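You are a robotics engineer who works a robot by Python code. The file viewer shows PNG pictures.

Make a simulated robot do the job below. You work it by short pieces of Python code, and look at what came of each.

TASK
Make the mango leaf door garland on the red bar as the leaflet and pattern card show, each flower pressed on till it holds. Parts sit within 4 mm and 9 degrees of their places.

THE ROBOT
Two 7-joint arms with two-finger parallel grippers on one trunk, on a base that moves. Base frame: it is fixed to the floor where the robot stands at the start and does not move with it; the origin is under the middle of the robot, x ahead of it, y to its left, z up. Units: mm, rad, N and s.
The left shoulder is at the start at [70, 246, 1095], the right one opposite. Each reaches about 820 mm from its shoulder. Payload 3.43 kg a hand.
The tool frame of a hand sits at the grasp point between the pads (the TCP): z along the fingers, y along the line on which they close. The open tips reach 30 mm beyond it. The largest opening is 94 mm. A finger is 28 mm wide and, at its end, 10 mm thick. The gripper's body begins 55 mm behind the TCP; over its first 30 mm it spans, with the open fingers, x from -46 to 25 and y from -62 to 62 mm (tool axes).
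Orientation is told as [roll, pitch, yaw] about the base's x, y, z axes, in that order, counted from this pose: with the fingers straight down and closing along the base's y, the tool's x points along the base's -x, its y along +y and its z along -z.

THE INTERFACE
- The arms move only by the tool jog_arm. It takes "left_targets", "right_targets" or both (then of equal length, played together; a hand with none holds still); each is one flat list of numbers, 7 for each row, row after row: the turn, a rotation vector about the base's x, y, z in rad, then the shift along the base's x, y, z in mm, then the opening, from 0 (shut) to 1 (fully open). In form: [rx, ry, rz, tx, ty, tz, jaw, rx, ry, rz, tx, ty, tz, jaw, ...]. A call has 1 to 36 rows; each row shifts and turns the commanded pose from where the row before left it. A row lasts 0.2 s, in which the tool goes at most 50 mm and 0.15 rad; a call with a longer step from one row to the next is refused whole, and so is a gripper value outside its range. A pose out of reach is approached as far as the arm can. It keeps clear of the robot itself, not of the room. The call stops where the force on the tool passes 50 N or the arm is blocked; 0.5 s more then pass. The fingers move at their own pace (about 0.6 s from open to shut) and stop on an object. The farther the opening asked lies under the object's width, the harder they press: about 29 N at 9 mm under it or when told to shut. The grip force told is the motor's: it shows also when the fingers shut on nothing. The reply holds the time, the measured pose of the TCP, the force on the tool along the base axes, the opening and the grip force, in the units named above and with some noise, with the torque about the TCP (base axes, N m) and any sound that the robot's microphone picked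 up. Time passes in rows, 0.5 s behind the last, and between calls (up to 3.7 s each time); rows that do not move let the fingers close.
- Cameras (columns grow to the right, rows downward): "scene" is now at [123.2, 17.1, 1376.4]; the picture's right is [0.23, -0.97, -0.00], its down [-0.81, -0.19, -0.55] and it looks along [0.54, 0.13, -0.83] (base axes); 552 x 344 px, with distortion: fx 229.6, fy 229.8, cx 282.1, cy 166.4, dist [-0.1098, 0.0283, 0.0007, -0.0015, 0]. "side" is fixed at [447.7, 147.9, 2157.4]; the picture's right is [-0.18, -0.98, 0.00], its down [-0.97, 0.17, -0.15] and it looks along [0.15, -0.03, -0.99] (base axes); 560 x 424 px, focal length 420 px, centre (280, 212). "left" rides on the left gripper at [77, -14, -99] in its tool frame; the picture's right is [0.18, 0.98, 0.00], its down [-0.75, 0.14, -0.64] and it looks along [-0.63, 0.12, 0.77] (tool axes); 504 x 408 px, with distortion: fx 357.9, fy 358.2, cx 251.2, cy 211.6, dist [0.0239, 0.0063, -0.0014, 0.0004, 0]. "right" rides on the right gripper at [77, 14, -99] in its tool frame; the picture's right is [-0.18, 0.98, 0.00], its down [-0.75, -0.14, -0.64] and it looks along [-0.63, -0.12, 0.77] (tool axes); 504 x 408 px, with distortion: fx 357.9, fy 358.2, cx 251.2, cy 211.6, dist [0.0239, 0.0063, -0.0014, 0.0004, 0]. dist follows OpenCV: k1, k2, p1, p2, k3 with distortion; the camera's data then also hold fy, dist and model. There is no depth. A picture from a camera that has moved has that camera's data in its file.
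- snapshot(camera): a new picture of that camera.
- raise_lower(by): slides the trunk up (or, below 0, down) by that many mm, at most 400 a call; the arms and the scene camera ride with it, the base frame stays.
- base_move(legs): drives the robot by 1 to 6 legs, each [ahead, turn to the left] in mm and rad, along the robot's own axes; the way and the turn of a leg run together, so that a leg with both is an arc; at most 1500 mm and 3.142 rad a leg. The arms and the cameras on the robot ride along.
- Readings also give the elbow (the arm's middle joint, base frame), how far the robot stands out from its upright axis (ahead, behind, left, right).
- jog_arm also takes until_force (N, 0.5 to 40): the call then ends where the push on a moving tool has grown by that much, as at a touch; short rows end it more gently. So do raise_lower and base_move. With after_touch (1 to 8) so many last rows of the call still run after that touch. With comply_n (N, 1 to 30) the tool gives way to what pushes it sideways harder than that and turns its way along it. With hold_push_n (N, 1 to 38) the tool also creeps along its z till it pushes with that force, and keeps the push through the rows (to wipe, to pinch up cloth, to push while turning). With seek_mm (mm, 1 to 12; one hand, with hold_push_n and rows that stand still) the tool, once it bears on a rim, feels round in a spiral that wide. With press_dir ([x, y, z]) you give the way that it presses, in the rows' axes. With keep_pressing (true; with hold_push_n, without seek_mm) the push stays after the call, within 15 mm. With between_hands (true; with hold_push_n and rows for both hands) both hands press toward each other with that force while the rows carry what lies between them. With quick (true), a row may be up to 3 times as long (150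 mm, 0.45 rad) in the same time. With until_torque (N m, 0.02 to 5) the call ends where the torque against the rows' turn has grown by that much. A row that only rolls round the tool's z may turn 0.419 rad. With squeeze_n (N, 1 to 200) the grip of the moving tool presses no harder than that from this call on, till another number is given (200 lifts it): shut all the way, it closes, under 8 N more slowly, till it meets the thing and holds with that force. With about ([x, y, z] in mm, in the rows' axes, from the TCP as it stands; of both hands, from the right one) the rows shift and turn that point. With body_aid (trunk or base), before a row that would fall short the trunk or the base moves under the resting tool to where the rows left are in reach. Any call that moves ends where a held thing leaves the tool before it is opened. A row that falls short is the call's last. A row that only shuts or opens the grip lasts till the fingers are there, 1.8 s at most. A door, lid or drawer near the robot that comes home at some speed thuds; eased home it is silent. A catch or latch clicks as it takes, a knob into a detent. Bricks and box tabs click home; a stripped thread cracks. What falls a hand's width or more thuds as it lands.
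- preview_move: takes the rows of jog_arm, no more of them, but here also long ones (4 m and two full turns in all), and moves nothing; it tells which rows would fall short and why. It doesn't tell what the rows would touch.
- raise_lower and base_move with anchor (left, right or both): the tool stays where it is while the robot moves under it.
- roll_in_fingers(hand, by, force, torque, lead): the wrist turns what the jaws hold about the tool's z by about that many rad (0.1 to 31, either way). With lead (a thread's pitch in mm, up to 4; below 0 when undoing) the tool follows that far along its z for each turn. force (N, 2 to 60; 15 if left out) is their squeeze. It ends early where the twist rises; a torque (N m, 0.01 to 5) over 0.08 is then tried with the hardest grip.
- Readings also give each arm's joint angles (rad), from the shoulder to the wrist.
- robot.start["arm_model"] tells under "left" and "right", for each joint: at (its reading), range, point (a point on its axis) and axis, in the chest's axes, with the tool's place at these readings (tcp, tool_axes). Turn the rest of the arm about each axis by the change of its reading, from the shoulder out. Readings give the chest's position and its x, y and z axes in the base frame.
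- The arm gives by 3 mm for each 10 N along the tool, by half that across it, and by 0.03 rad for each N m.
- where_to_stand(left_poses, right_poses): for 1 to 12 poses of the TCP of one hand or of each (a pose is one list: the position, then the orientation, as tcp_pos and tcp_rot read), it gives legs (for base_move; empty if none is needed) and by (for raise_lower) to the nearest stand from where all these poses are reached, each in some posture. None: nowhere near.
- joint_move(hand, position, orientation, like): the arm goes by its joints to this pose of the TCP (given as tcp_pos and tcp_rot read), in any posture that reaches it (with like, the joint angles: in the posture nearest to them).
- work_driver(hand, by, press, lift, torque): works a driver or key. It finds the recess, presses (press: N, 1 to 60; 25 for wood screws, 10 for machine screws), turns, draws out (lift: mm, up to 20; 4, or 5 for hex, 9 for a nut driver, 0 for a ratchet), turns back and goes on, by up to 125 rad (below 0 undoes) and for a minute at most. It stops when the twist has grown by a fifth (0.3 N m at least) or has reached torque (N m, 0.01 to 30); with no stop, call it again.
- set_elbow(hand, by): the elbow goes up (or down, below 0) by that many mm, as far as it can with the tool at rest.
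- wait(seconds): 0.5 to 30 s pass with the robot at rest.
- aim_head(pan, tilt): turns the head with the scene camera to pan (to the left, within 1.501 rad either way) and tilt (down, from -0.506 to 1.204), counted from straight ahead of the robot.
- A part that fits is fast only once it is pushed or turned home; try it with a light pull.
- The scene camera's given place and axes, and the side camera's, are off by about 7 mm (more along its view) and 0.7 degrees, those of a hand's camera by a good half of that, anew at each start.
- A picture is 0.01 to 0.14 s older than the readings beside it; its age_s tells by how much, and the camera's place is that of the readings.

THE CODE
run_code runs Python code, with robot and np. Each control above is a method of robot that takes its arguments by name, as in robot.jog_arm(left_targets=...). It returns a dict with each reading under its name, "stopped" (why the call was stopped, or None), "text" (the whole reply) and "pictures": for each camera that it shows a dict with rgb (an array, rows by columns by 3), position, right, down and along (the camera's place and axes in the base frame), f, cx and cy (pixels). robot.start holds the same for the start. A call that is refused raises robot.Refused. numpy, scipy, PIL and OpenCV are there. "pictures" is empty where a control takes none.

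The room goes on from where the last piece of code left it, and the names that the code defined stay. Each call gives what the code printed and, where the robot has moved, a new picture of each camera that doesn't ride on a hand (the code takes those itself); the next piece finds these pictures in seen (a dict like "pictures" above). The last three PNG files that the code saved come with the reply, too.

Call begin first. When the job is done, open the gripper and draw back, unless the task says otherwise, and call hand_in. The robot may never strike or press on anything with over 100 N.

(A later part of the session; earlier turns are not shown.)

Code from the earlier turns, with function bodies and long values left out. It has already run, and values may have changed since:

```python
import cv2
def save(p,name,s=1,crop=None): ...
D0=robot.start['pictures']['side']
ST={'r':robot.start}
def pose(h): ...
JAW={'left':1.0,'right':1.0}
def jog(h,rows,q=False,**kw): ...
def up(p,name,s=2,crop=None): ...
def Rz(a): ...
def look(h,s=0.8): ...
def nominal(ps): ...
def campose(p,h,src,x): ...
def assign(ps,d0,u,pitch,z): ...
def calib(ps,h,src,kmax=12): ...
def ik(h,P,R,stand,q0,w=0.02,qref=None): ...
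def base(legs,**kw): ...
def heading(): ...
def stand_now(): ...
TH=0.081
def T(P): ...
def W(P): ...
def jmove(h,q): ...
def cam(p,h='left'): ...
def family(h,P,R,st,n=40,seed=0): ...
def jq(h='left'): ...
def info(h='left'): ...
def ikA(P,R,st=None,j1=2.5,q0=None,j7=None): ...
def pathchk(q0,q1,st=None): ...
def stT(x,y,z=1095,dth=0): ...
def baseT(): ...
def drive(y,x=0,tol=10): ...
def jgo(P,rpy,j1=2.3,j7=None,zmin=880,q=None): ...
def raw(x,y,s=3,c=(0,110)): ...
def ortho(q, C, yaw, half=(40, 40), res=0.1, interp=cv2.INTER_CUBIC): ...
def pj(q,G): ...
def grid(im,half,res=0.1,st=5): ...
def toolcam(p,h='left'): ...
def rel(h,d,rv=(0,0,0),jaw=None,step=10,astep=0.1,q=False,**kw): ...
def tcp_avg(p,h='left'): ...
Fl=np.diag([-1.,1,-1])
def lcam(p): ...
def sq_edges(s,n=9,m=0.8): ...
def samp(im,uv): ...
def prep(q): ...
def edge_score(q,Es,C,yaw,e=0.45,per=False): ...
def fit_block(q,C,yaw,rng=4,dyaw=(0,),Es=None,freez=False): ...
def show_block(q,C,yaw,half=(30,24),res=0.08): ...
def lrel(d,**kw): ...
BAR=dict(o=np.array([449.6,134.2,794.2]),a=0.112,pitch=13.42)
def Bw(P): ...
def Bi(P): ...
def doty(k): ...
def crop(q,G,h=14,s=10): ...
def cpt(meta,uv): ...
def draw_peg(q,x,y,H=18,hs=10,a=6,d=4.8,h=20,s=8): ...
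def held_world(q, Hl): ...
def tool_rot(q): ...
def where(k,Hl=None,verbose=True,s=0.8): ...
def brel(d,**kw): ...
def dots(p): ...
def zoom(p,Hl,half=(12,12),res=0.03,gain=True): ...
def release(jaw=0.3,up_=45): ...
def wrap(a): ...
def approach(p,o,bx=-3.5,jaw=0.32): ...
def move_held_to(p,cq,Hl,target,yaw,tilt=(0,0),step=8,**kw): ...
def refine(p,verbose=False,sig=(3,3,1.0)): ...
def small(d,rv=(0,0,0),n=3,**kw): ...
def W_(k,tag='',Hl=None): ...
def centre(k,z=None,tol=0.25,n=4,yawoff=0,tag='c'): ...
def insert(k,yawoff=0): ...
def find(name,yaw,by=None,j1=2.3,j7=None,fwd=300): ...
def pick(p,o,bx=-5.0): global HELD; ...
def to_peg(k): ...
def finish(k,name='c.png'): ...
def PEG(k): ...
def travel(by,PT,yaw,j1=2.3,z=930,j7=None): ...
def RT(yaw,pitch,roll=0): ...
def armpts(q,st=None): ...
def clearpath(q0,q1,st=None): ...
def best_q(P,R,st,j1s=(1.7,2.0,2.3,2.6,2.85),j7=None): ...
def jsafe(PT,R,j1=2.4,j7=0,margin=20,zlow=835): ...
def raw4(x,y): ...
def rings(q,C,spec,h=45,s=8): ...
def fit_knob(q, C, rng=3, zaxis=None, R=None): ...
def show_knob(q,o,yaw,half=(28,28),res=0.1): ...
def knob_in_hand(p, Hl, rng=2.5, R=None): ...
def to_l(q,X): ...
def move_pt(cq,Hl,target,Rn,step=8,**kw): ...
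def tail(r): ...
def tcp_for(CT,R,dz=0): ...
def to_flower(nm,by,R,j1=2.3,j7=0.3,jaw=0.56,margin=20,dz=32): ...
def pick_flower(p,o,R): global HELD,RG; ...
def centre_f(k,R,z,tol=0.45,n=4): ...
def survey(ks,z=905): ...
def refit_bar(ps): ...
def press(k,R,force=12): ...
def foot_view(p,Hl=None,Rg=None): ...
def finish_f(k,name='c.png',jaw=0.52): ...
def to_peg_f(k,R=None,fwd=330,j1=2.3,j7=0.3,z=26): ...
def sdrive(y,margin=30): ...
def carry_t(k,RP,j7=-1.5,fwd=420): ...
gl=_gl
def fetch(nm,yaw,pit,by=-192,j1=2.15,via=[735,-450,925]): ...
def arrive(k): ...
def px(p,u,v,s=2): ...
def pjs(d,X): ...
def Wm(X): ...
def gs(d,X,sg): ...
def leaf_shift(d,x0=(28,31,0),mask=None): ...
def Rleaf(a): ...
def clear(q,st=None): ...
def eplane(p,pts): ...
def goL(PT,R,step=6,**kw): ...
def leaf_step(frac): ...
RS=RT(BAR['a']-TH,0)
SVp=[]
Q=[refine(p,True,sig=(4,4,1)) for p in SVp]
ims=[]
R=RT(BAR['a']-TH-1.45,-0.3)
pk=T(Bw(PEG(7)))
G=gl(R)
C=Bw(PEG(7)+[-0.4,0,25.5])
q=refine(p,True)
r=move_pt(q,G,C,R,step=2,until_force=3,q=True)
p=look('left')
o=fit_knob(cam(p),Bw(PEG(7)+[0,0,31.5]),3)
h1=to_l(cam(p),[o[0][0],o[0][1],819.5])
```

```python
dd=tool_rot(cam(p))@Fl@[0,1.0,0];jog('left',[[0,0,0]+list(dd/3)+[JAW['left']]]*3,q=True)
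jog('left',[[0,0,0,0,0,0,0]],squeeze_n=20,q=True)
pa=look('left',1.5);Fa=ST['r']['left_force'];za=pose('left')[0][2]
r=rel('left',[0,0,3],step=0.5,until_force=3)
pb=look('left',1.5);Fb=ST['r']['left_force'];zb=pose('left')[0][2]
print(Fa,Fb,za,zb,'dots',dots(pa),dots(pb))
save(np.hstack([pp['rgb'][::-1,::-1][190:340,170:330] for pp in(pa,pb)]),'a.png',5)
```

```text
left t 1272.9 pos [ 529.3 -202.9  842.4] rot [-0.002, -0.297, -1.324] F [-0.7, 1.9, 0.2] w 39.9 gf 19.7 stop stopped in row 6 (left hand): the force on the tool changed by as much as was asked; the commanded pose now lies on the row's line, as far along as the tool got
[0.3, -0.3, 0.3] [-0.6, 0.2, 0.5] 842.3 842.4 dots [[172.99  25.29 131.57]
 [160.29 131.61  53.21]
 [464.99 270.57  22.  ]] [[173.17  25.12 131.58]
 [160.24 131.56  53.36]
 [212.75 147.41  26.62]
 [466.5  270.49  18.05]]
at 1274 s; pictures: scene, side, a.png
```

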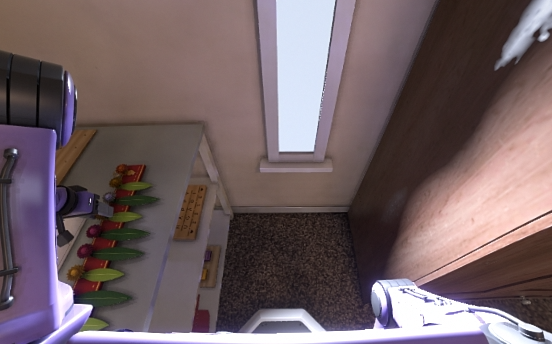

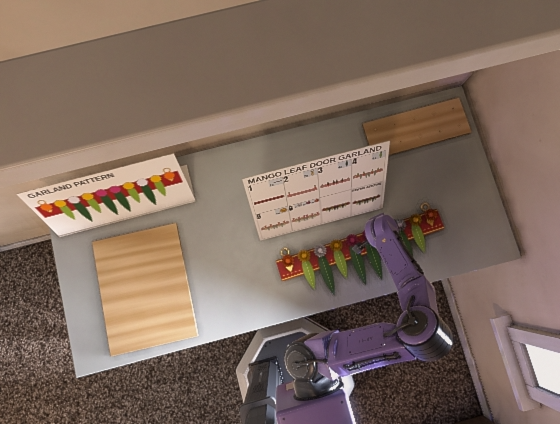

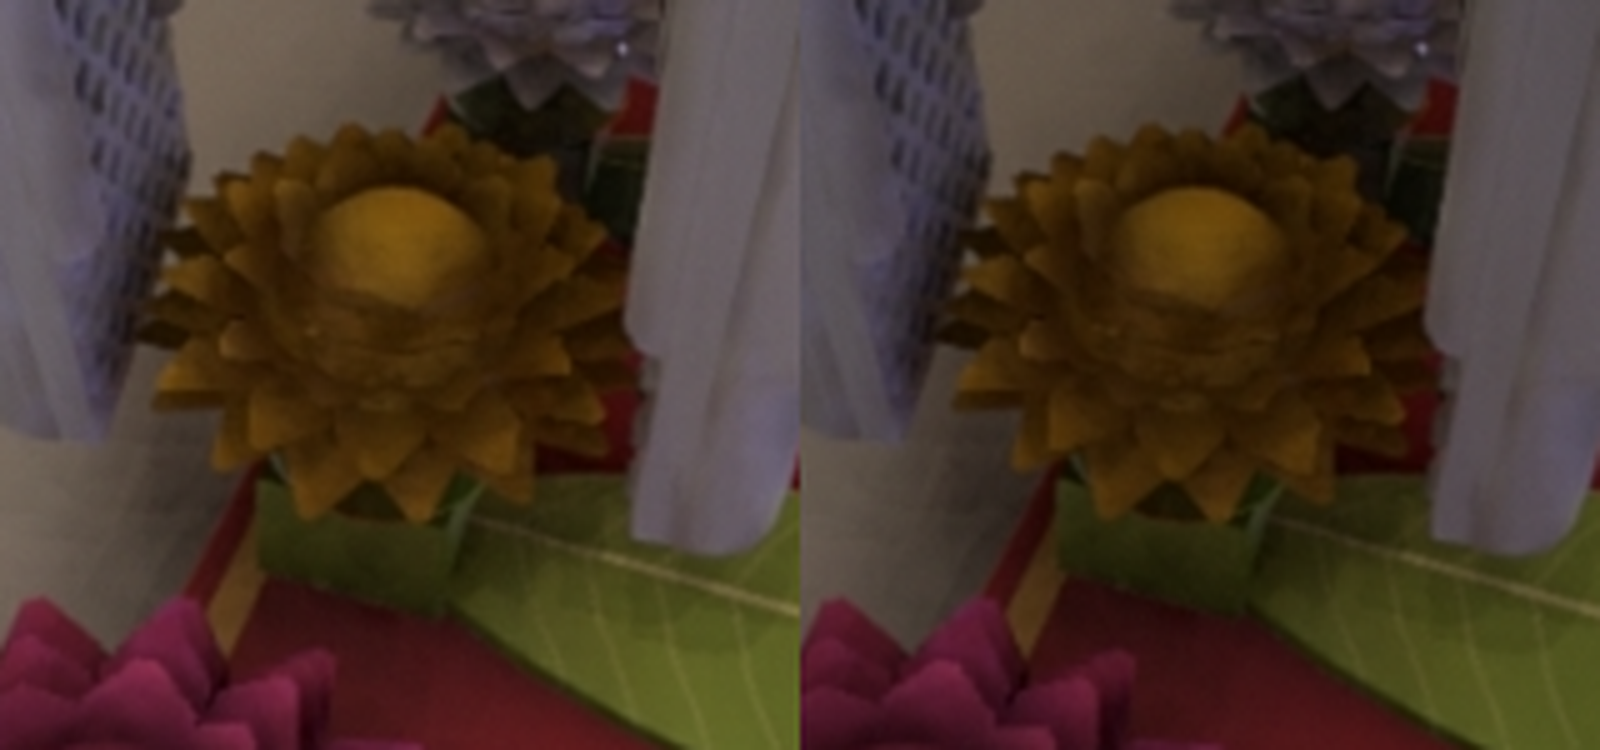

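```python
p=finish_f(7,'b.png')
rel('left',[0,0,50],q=True)
rel('left',[0,0,0],jaw=1.0,q=True);print(clear(jq()))
rel('left',W([-45,0,0]),q=True);print(clear(jq()))
sdrive(700)
d=robot.snapshot(camera='side')['pictures']['side'];print(leaf_shift(d,x0=(1,1,1)))
save(np.vstack([D0['rgb'][70:390,:],d['rgb'][70:390,:]]),'a.png',2)
save(np.vstack([d['rgb'][150:240,15:225],d['rgb'][200:300,255:465]]),'c.png',5)
print(ST['r']['left_grip_width'],ST['r']['right_grip_width'],T(ST['r']['left_tcp_pos']),T(ST['r']['right_tcp_pos']))
```

```text
dots [28] shift [ 0.62 -0.05  0.  ] 0.0 rms 0.0
flower 7 [ 0.05 -1.48 31.5 ] (np.float64(6.0738879255890375), np.float64(0.9561318383342353))
{'wall': 392, 'back': 351, 'leaf': 72, 'low': 899}
{'wall': 394, 'back': 396, 'leaf': 111, 'low': 900}
drive clear {'wall': 393, 'back': 270, 'leaf': 112, 'low': 900}
drive -> [8.116, 700.64, -0.013] stop None
(array([1.7, 0.6]), np.float64(0.0031), np.float64(0.982))
94.2 93.8 [463.43 288.05 932.4 ] [-247.39  946.92  528.6 ]
at 1285 s; pictures: scene, side, b.png, a.png, c.png
```

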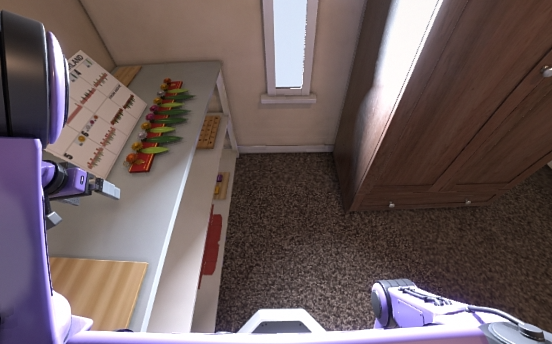

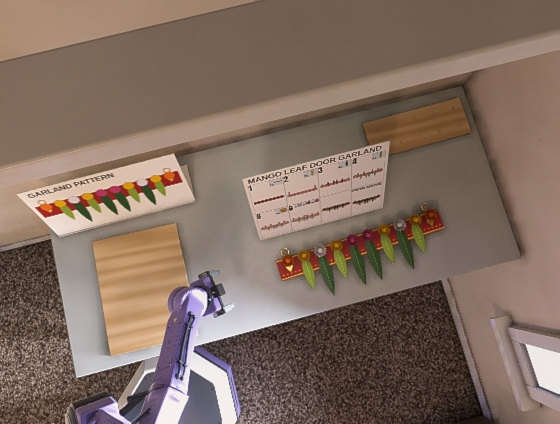

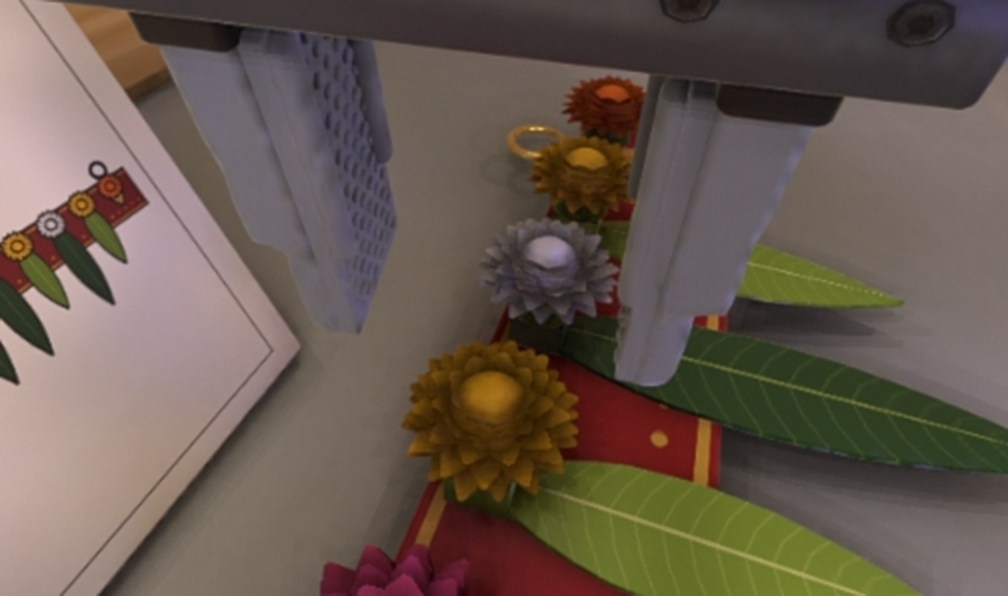

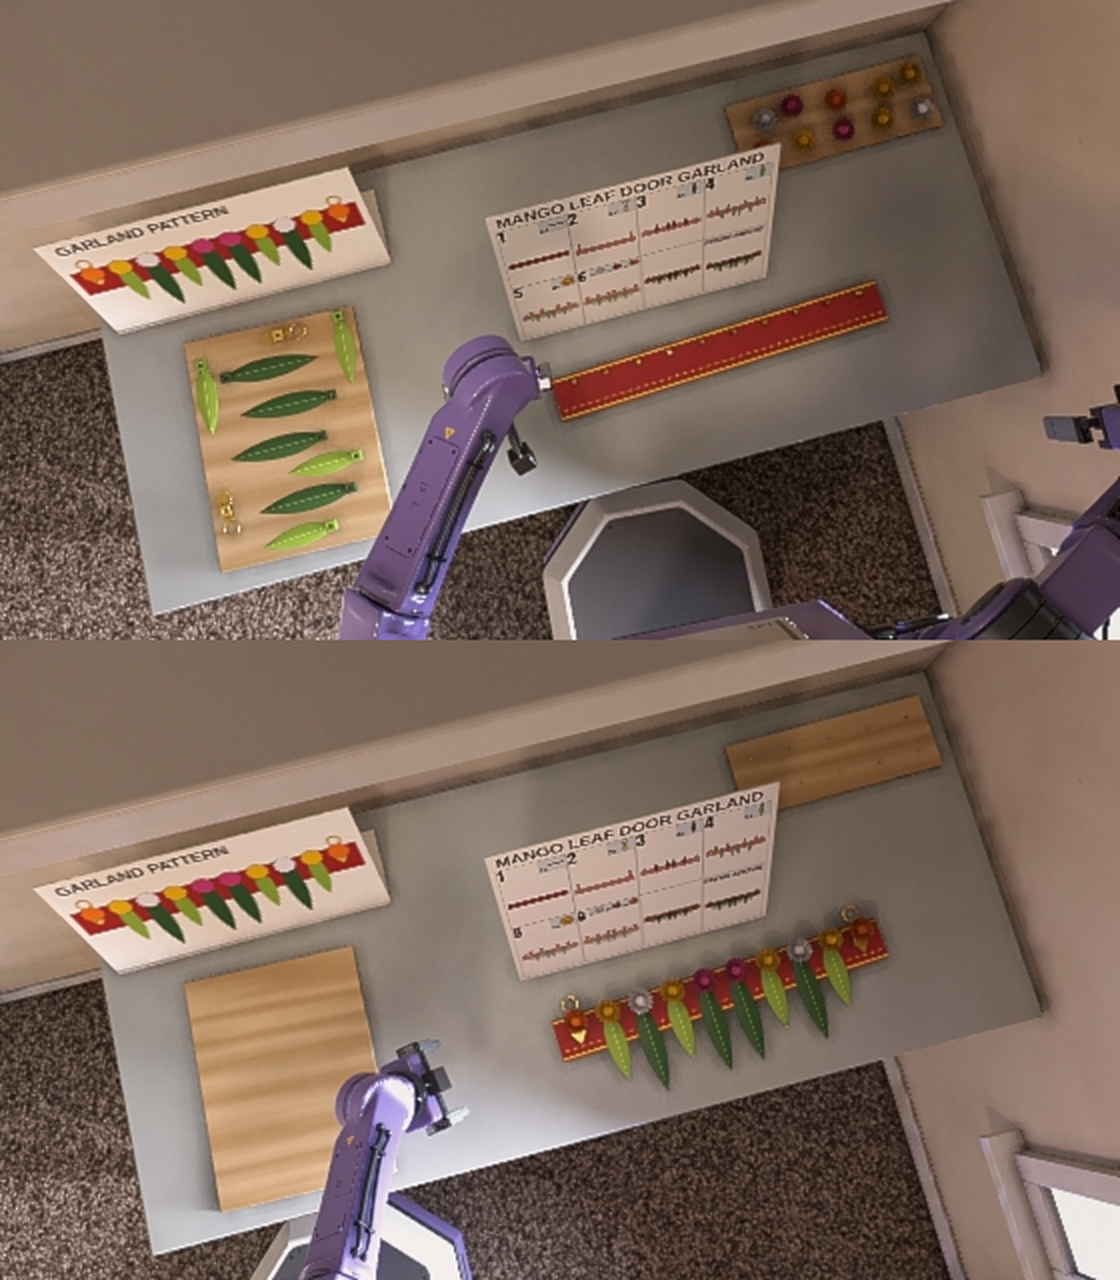

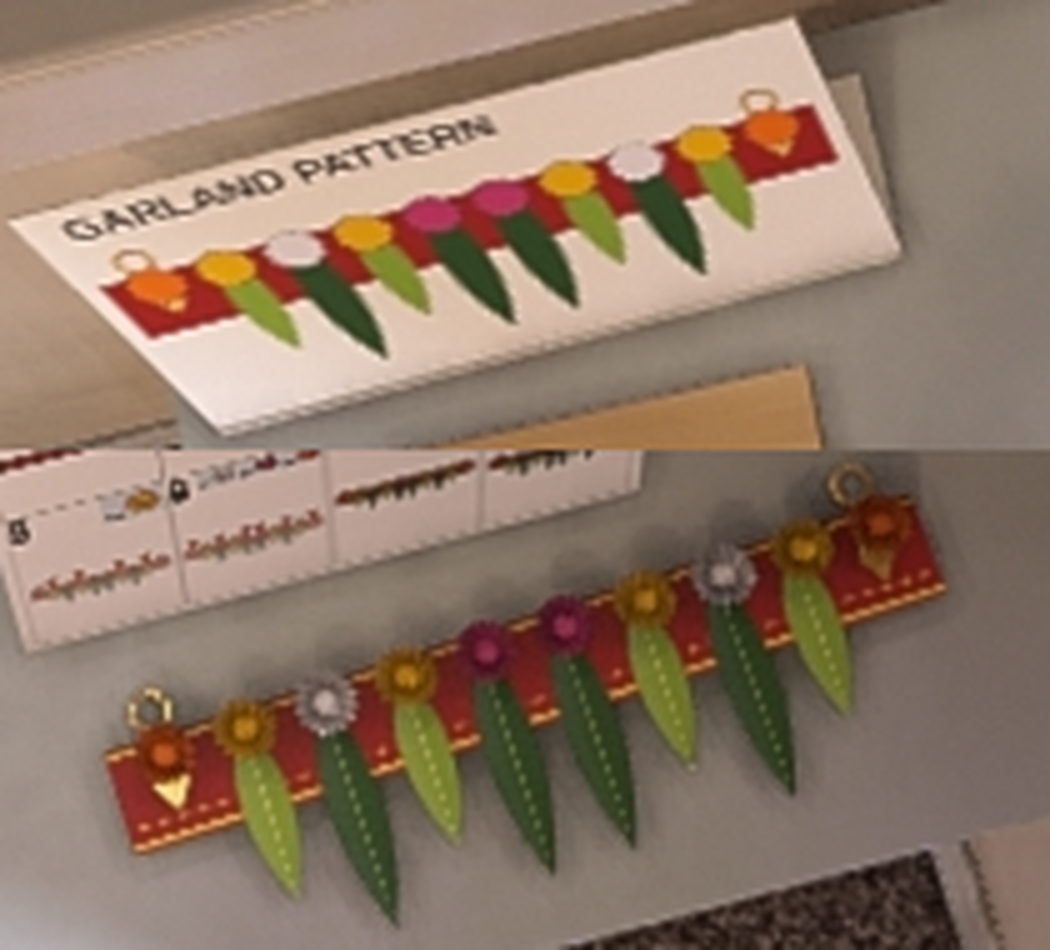

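Request:
hand_in()

```text
Handed in.
```

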